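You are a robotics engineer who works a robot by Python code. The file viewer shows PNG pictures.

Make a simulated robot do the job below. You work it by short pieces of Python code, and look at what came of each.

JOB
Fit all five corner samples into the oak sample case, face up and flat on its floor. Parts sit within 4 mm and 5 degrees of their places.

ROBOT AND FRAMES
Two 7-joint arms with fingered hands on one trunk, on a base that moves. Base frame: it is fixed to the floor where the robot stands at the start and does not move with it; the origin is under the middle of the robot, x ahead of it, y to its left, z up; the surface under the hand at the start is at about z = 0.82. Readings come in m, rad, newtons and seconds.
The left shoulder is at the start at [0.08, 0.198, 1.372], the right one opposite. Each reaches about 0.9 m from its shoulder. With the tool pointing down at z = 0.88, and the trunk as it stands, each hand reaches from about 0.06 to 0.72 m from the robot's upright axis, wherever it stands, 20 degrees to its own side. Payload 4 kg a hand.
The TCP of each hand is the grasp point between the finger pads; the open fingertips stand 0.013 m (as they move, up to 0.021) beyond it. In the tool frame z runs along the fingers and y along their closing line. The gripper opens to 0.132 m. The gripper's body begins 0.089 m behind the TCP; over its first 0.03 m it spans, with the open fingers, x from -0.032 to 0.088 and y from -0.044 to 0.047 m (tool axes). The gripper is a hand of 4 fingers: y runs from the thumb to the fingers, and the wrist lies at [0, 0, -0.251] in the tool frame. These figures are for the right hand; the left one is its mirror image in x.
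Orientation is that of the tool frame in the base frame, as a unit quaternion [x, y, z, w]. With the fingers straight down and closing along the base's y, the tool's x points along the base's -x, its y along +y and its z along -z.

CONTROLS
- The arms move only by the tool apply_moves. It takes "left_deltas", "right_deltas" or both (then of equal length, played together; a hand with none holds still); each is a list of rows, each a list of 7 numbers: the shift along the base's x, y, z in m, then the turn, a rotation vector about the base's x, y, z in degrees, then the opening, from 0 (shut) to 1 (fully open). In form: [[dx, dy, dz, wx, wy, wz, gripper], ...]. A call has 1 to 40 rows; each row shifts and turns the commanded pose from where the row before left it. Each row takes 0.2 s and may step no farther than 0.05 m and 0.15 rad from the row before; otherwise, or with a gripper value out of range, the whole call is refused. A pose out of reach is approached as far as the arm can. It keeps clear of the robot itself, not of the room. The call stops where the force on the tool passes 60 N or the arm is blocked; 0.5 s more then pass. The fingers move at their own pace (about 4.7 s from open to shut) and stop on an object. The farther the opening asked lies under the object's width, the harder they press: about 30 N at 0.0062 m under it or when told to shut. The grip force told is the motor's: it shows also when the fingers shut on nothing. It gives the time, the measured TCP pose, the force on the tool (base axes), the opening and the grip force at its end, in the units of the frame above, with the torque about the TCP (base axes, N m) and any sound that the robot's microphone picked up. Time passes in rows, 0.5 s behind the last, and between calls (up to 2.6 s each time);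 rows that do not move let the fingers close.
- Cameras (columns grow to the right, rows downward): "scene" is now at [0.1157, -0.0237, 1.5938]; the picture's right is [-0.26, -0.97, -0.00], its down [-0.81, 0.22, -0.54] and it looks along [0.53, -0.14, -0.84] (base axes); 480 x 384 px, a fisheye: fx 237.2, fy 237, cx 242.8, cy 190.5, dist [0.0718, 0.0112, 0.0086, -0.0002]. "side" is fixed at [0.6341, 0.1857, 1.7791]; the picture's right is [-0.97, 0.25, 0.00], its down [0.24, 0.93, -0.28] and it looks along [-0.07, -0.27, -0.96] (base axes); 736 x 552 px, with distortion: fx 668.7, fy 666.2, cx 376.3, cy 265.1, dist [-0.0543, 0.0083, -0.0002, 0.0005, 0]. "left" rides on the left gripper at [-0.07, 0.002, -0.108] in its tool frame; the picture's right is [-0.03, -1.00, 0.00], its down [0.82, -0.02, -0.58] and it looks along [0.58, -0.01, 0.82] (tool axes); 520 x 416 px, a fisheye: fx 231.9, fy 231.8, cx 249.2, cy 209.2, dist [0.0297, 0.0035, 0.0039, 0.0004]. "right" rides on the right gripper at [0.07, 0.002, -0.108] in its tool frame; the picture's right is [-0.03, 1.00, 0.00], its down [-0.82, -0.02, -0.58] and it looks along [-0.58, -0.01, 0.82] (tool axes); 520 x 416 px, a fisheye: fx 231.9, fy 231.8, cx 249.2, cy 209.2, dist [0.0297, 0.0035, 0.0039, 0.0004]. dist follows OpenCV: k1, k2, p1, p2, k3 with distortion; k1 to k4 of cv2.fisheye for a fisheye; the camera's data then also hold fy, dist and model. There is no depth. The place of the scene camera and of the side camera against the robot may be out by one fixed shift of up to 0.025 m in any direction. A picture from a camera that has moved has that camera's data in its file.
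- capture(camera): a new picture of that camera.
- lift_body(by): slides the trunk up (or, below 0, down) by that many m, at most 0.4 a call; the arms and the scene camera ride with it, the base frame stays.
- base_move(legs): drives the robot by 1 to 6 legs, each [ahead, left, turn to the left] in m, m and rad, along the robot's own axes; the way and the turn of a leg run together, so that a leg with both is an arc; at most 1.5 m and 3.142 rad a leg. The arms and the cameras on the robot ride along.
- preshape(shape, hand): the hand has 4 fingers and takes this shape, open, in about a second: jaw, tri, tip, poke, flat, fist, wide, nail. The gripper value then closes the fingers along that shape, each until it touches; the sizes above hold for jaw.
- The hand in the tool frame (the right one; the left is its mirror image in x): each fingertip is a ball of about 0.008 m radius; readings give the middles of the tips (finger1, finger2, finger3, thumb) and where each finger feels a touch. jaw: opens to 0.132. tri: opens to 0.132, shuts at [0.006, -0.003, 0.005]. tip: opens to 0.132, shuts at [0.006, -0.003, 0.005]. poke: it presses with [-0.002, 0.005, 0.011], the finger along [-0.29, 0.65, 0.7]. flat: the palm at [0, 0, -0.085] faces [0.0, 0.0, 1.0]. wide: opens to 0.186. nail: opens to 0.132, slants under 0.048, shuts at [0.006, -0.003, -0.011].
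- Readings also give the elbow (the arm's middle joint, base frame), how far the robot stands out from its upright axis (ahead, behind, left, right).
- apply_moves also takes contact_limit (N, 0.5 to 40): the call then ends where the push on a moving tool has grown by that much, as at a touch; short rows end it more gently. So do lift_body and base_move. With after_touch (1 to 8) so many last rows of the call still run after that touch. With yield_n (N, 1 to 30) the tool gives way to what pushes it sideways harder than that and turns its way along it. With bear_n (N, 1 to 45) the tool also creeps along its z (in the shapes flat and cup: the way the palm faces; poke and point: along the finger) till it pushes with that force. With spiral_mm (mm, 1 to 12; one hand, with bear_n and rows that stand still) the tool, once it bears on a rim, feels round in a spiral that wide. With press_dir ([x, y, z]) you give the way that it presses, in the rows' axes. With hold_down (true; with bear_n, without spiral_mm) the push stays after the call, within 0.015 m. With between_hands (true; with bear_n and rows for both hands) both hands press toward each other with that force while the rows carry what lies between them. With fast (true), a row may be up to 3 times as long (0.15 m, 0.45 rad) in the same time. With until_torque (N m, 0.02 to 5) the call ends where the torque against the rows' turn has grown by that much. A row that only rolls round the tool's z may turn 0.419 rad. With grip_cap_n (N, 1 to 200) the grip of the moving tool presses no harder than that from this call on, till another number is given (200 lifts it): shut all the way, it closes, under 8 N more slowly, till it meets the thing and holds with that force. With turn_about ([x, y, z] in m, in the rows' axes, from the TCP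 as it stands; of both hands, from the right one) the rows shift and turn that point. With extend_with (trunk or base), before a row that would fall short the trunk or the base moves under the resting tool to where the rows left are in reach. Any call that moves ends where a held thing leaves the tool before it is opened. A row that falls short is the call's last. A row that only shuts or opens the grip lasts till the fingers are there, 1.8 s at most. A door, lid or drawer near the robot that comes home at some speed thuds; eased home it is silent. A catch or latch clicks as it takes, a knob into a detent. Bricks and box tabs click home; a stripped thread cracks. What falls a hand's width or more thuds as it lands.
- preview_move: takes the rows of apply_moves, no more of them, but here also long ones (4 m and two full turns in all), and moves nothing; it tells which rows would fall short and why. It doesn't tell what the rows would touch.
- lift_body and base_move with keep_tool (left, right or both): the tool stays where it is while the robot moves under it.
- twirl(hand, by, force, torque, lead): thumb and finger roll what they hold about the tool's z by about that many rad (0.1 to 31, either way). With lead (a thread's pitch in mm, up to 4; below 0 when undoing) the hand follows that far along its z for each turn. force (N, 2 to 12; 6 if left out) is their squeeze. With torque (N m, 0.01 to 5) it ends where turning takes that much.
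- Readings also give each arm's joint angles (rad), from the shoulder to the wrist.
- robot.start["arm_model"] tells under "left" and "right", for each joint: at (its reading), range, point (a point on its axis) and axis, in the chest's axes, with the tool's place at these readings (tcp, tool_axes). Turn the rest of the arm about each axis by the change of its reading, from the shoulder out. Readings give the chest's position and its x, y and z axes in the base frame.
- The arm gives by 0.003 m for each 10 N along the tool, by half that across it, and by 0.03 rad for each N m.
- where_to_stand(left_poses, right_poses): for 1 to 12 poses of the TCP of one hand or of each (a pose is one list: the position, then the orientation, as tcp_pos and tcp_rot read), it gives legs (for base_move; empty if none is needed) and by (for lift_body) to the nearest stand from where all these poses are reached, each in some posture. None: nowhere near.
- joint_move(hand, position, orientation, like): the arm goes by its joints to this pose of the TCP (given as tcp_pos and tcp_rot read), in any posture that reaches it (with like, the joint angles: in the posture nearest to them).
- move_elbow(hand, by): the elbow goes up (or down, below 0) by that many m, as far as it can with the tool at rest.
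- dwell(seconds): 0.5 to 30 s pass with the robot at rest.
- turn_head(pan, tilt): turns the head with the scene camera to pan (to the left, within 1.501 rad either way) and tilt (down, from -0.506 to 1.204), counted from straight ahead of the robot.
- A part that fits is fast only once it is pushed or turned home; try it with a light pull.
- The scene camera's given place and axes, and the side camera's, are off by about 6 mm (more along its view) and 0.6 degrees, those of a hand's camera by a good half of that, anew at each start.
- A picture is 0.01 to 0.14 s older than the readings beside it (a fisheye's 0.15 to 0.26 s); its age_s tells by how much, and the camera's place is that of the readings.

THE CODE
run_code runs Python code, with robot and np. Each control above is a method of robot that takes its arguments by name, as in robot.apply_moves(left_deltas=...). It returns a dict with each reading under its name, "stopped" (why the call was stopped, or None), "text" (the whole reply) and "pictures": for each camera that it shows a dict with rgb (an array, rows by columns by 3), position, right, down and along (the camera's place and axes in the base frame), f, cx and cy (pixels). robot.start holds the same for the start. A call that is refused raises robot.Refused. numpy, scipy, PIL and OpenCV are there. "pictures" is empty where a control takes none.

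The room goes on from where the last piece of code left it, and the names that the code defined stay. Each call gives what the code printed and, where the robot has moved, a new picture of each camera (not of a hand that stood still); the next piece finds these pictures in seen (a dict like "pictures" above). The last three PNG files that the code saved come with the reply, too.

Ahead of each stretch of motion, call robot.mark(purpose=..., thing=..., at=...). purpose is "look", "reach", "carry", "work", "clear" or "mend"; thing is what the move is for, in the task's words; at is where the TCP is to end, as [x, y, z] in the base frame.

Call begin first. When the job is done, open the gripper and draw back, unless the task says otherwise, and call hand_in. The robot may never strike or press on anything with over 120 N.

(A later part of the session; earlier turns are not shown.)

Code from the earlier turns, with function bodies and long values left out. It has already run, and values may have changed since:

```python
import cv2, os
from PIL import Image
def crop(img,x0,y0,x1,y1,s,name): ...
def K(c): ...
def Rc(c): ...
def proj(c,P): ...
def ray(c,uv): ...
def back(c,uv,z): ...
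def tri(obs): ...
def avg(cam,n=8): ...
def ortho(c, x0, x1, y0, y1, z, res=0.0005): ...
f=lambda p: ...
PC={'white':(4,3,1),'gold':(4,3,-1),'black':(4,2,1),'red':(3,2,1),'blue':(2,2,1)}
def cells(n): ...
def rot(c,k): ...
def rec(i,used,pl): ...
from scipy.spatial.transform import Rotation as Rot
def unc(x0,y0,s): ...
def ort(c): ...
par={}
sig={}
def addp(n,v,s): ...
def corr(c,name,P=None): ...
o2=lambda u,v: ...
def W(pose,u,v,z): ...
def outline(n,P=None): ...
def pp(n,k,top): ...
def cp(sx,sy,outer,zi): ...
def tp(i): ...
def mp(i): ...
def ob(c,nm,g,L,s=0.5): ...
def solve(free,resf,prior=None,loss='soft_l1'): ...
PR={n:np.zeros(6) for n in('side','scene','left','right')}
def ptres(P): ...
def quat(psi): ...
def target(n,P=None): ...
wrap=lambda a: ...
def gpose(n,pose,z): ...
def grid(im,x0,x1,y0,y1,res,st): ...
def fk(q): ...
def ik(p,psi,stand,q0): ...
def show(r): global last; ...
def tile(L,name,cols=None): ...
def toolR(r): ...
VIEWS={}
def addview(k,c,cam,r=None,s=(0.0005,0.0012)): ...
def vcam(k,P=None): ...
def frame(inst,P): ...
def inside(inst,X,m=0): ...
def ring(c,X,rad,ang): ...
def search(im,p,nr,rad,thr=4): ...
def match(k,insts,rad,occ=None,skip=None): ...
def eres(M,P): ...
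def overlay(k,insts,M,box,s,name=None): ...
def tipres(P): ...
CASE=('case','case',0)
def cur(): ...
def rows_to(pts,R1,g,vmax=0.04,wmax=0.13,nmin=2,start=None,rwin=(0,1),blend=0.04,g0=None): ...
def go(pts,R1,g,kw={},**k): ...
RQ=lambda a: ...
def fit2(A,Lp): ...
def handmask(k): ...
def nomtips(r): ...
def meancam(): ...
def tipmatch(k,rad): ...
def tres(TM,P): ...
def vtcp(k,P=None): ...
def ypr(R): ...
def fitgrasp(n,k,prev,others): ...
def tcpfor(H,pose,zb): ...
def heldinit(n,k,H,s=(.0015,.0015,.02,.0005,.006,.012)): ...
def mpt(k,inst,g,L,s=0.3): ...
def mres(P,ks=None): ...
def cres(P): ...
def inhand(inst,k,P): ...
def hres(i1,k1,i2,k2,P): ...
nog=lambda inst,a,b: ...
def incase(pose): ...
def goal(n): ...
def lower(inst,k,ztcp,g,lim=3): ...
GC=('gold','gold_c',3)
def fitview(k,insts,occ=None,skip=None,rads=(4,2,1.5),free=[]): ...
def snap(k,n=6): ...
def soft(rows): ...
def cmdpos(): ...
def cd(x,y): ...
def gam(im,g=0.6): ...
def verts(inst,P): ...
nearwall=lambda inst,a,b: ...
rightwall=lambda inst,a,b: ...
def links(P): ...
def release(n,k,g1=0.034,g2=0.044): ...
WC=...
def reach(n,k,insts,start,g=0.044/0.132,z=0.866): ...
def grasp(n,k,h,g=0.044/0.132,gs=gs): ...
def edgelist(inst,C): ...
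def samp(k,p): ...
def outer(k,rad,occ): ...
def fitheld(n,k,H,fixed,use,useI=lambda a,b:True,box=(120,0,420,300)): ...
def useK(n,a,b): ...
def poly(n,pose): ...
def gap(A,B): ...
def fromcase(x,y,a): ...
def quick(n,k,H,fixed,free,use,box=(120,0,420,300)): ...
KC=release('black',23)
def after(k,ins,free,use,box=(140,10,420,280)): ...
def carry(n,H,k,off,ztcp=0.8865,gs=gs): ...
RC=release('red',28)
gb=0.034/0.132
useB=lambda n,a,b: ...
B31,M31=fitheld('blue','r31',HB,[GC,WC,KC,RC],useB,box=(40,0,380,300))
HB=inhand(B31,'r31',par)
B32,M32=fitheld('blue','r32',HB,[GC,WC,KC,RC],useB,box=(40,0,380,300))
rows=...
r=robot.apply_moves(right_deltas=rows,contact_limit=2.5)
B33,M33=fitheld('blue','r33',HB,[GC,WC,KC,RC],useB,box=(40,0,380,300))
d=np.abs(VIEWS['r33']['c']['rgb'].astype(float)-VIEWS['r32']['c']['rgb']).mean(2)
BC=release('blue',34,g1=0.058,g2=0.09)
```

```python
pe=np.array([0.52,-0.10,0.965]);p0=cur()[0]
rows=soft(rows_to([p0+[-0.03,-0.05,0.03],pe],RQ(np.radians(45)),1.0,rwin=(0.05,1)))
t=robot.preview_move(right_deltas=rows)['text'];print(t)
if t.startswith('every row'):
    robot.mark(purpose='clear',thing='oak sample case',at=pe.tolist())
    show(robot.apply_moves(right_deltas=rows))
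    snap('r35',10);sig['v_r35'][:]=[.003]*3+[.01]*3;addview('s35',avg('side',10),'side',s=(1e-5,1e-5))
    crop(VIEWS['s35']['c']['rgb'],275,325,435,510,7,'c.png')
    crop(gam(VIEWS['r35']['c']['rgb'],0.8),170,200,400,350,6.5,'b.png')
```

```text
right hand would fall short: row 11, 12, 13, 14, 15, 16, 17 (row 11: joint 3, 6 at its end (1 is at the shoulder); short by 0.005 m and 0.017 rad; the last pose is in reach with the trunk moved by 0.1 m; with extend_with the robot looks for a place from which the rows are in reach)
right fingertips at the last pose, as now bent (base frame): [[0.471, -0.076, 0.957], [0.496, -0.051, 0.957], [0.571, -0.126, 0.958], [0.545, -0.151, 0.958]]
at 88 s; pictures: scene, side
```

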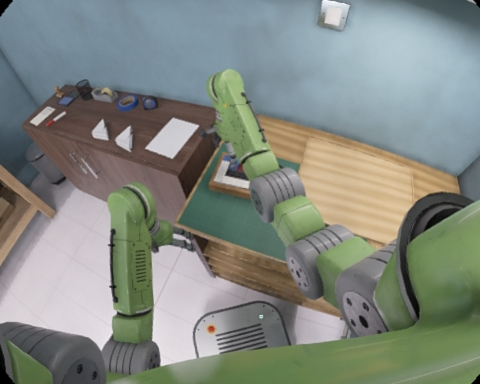

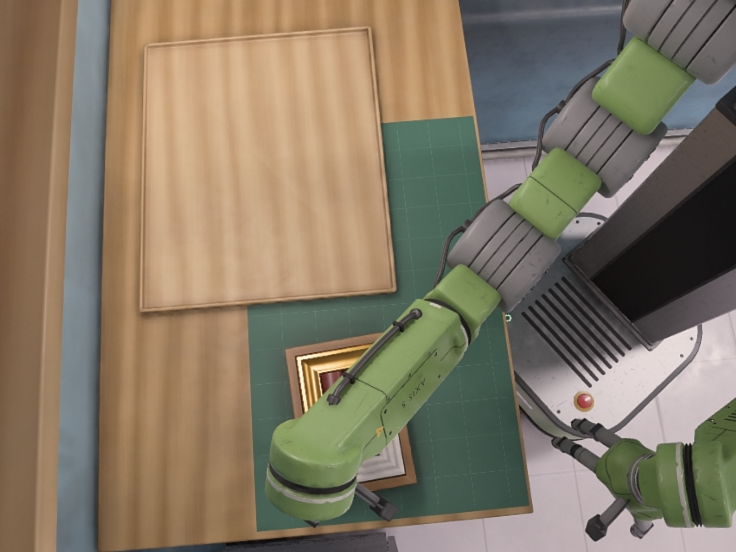

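```python
pe=np.array([0.57,-0.09,0.96]);Re=Rot.from_euler('z',55,degrees=True)*Rot.from_euler('y',-15,degrees=True)*RQ(0)
rows=soft(rows_to([p0+[-0.02,-0.05,0.025],pe],Re,1.0,rwin=(0.05,1)))
t=robot.preview_move(right_deltas=rows)['text'];print(t)
if t.startswith('every row'):
    robot.mark(purpose='clear',thing='oak sample case',at=pe.tolist())
    show(robot.apply_moves(right_deltas=rows))
    snap('r35',10);sig['v_r35'][:]=[.003]*3+[.01]*3;addview('s35',avg('side',10),'side',s=(1e-5,1e-5))
    crop(VIEWS['s35']['c']['rgb'],275,325,435,510,7,'c.png')
    crop(gam(VIEWS['r35']['c']['rgb'],0.8),190,160,390,300,7.5,'b.png')
```

```text
every row is in reach
right fingertips at the last pose, as now bent (base frame): [[0.518, -0.073, 0.948], [0.538, -0.045, 0.957], [0.625, -0.106, 0.957], [0.605, -0.135, 0.948]]
t 92.7 stop None pos [ 0.5708 -0.0914  0.9581] ypr [ 54.5  -14.64  -0.18] F [-0.1, -0.1, 0.4] M [-0.02, 0.0, 0.0] w 0.1314 g 0.1
  tips [[0.0194, 0.0748, 0.0055], [-0.0181, 0.0745, 0.0046], [-0.0187, -0.0742, 0.0047], [0.0183, -0.0736, 0.0053]]
at 93 s; pictures: scene, right, side, c.png, b.png
```

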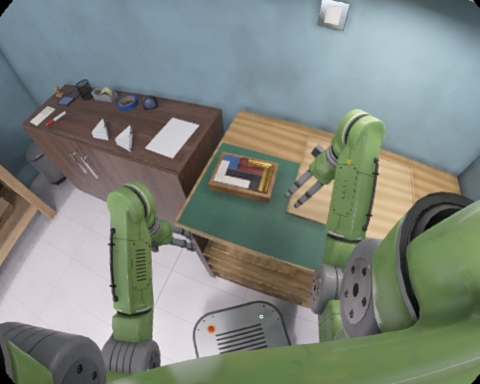

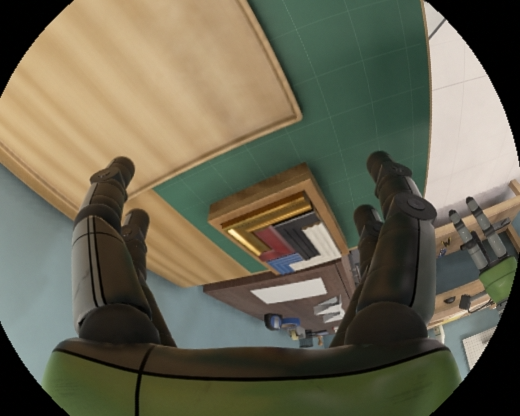

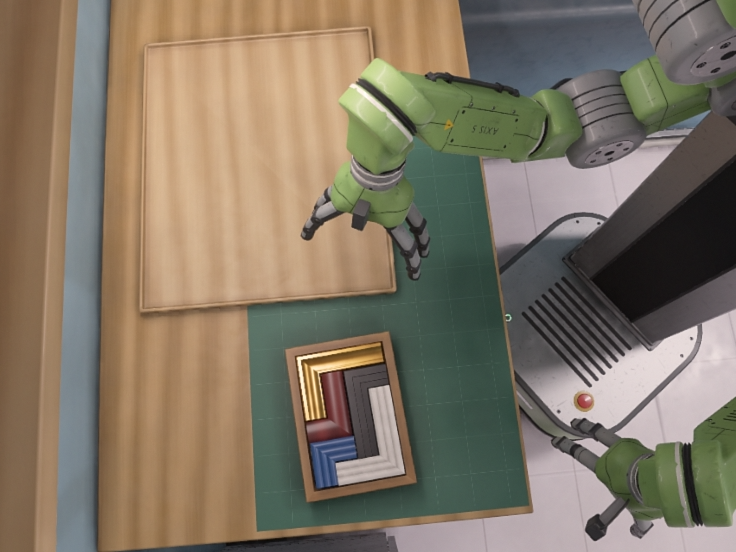

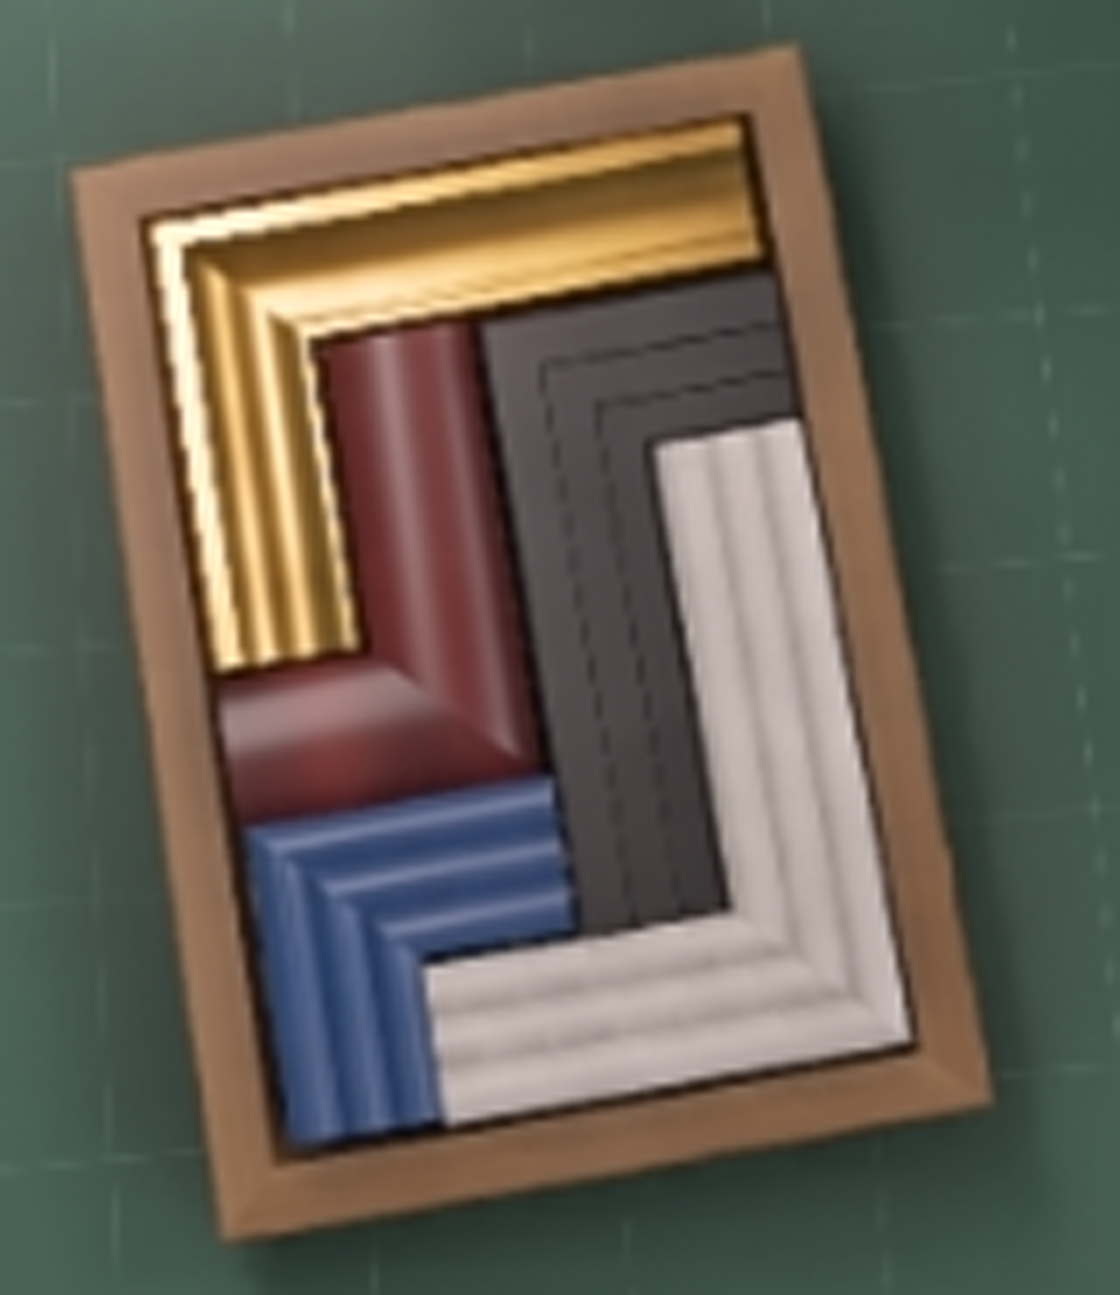

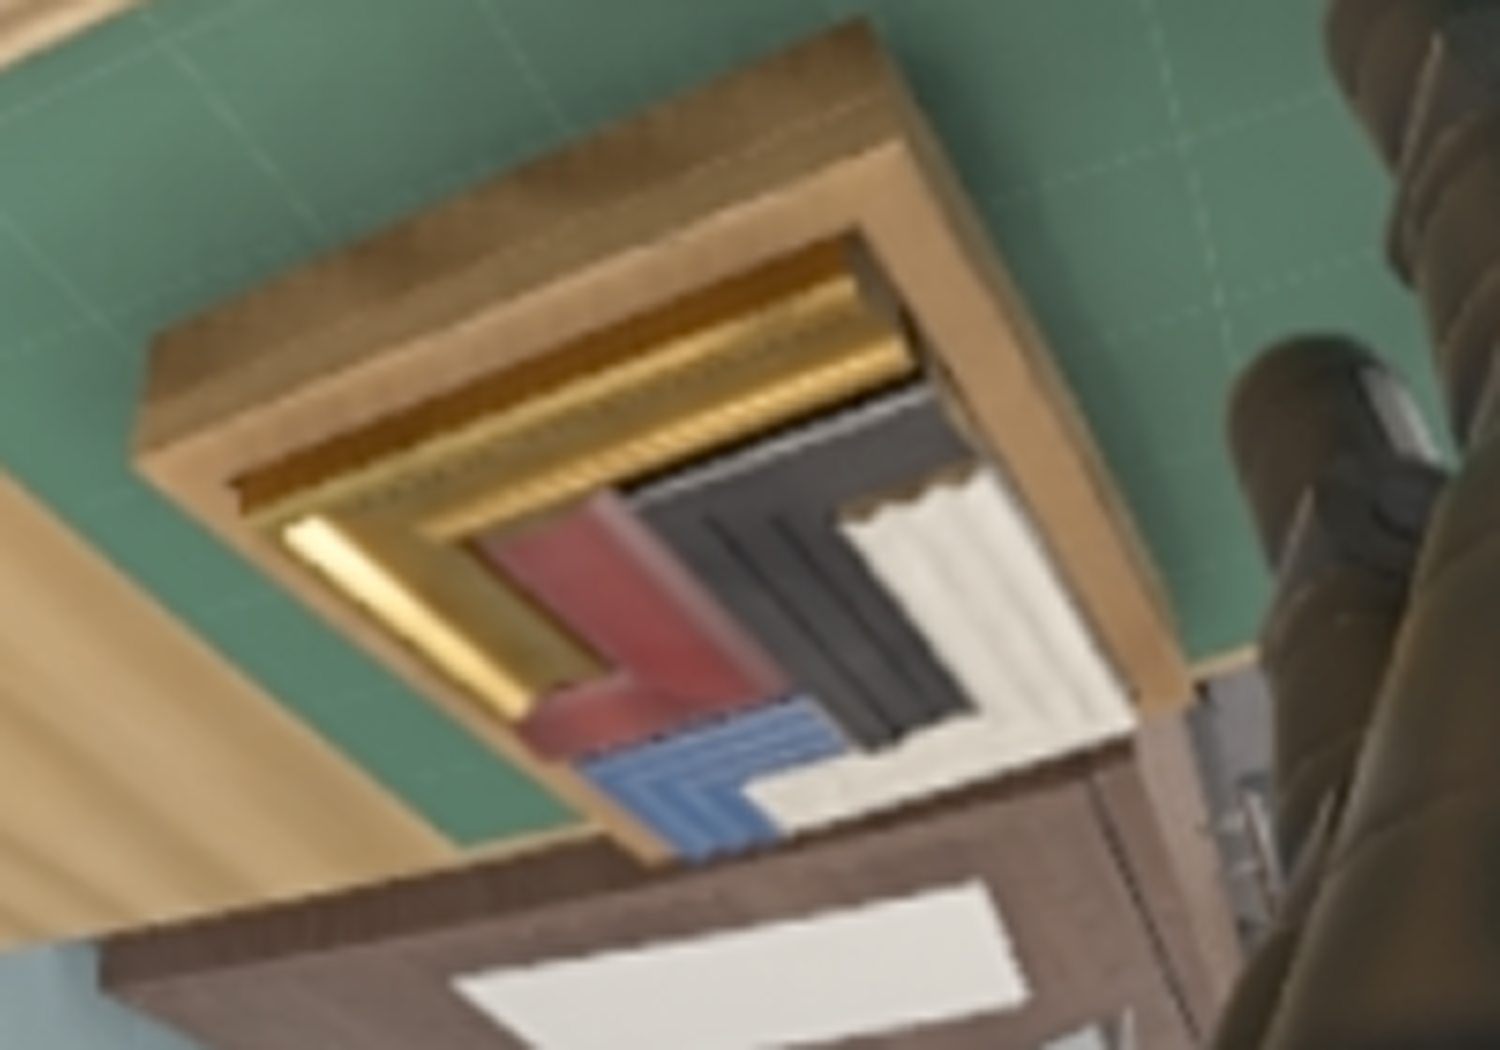

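```python
ALL=[GC,WC,KC,RC,BC];gr=unc(190,160,7.5);gsd=unc(275,325,7)
mpt('r35',CASE,gr,[((-1,-1,1,2),900,135),((1,-1,1,2),132,461),((-1,1,1,2),1187,709),((1,1,1,2),650,866),((-1,-1,1,0),864,14),((1,-1,1,0),152,336)],0.4)
solve(['v_r35'],lambda P:mres(P,('r35',)),PR)
Mo=outer('r35',1.5,[CASE]+ALL);solve(['v_r35'],lambda P:np.r_[eres(Mo,P),mres(P,('r35',))],PR)
Q=[('gold','O',(149,224),(243,519)),('gold','LO',(743,121),(851,274)),('gold','LI',(763,257),(915,366)),('white','O',(912,1041),(1137,722)),('white','LO',(801,419),(988,464)),('white','LI',(654,446),(838,520)),('white','SO',(445,1126),(788,831)),('black','O',(480,322),(622,497)),('black','SO',(771,272),(929,380)),('black','LO',(583,933),(868,752)),('blue','O',(244,830),(574,768)),('blue','SO',(552,776),(806,696)),('blue','LO',(289,1149),(688,859)),('red','LI',(324,347),(478,542))]
for n,k,a,b in Q:
    X,e=tri([(vcam('s35'),gsd(*a)),(vcam('r35'),gr(*b))]);print(n,k,'height over expected mm',round((X[2]-par['z'][3]-par['h_'+n][0 if 'O' in k else 1])*1e3,1))
    mpt('s35',(n,n+'_c',3),gsd,[((k,1),*a)],0.4)
solve(['blue_c','black_c'],lambda P:mres(P,('s35',)))
for n in PC:
    d=incase(par[n+'_c'])-incase(target(n));d[2]=(d[2]+180)%360-180;print(n,'offset mm,mm,deg',d)
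overlay('r35',[CASE]+ALL,[],(190,160,390,300),7.5,'a.png');
```

```text
gold O height over expected mm 0.8
gold LO height over expected mm 0.1
gold LI height over expected mm -0.3
white O height over expected mm -0.9
white LO height over expected mm 0.1
white LI height over expected mm 0.2
white SO height over expected mm 0.2
black O height over expected mm 0.6
black SO height over expected mm -0.2
black LO height over expected mm 0.2
blue O height over expected mm -0.1
blue SO height over expected mm -0.2
blue LO height over expected mm 0.4
red LI height over expected mm 3.0
white offset mm,mm,deg [-1.18  0.24 -0.05]
gold offset mm,mm,deg [0.56 0.24 0.34]
black offset mm,mm,deg [-0.98  0.53  0.33]
red offset mm,mm,deg [-0.15  0.39  0.66]
blue offset mm,mm,deg [-1.39 -0.9  -0.35]
at 93 s; pictures: a.png
```

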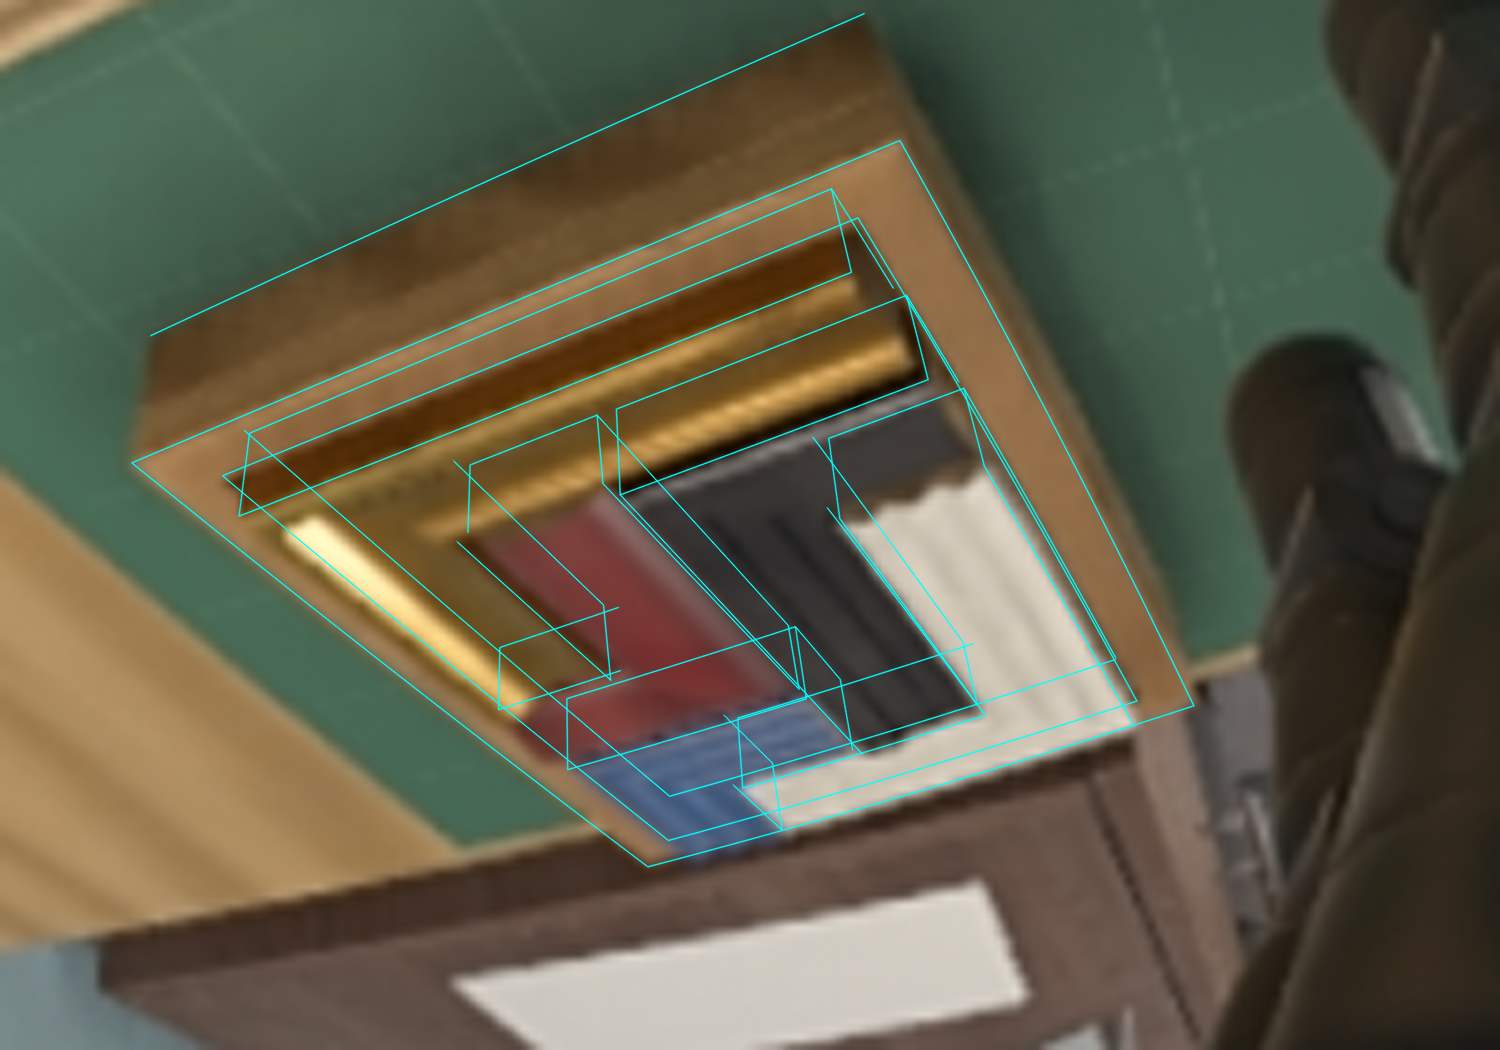

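```python
def arcs(k,inst,box,s,dzs):
    x0,y0,x1,y1=box;c=vcam(k);im=cv2.resize(gam(c['rgb'],0.7)[y0:y1,x0:x1],None,fx=s,fy=s,interpolation=cv2.INTER_CUBIC);V=verts(inst,par);t=np.linspace(0,1,20)
    for dz,col in zip(dzs,((0,255,255),(255,255,0))):
        for a,b in(('LO','LI'),('SI','SO'),('O','I')):
            X=V[a,1]+np.outer(t,V[b,1]-V[a,1]);X[:,2]+=0.004*4*t*(1-t)+dz
            cv2.polylines(im,[(((proj(c,X)-[x0,y0]+.5)*s-.5)*16).astype(np.int32)],False,col,1,cv2.LINE_AA,4)
    return im
A=[arcs('r35',RC,(245,215,305,275),12,(0,0.003)),arcs('r34',RC,(135,135,255,255),6,(0,0.003)),arcs('r28',RC,(195,60,339,204),5,(0,0.003)),arcs('r24',('red','red',1),(195,80,339,224),5,(0,))]
Image.fromarray(np.vstack([np.hstack(A[:2]),np.hstack(A[2:])])).save('a.png')
```

```text
at 93 s; pictures: a.png
```

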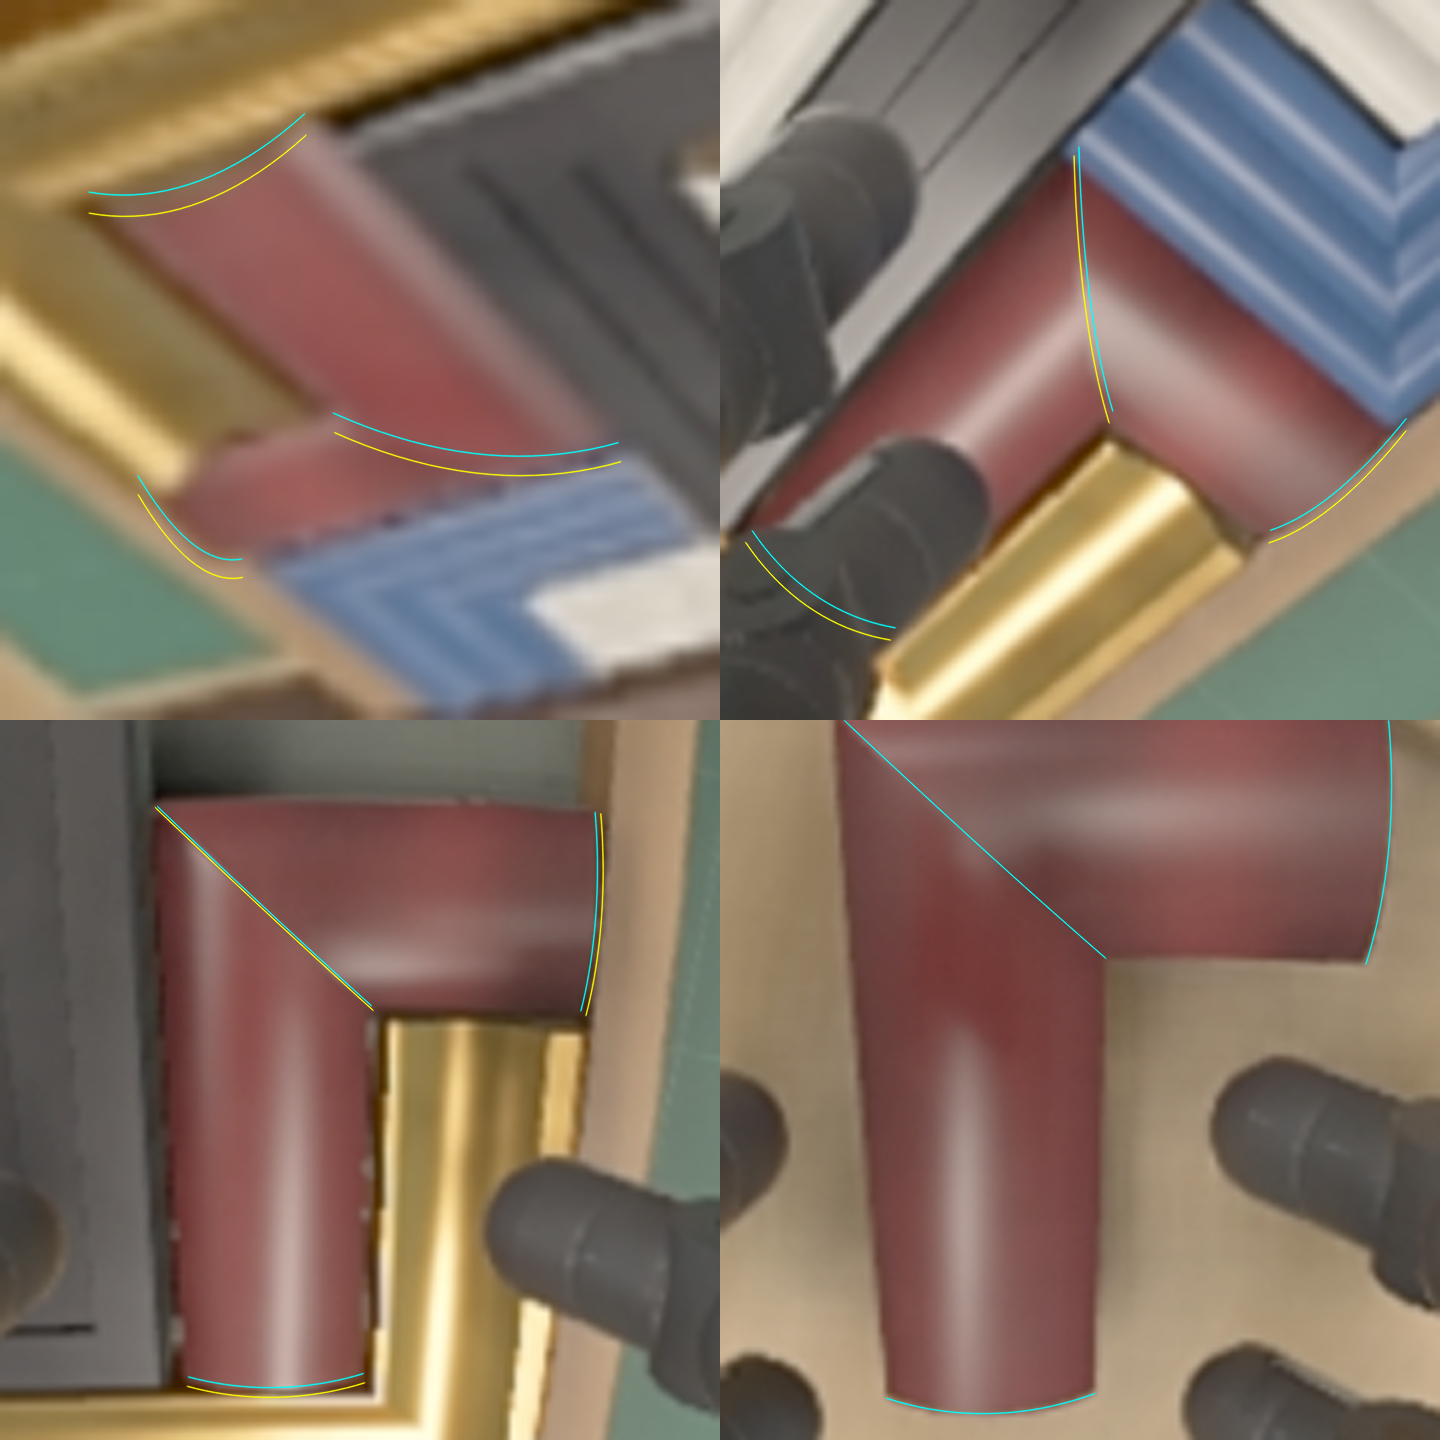

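Request:
hand_in()

```text
Handed in.
```

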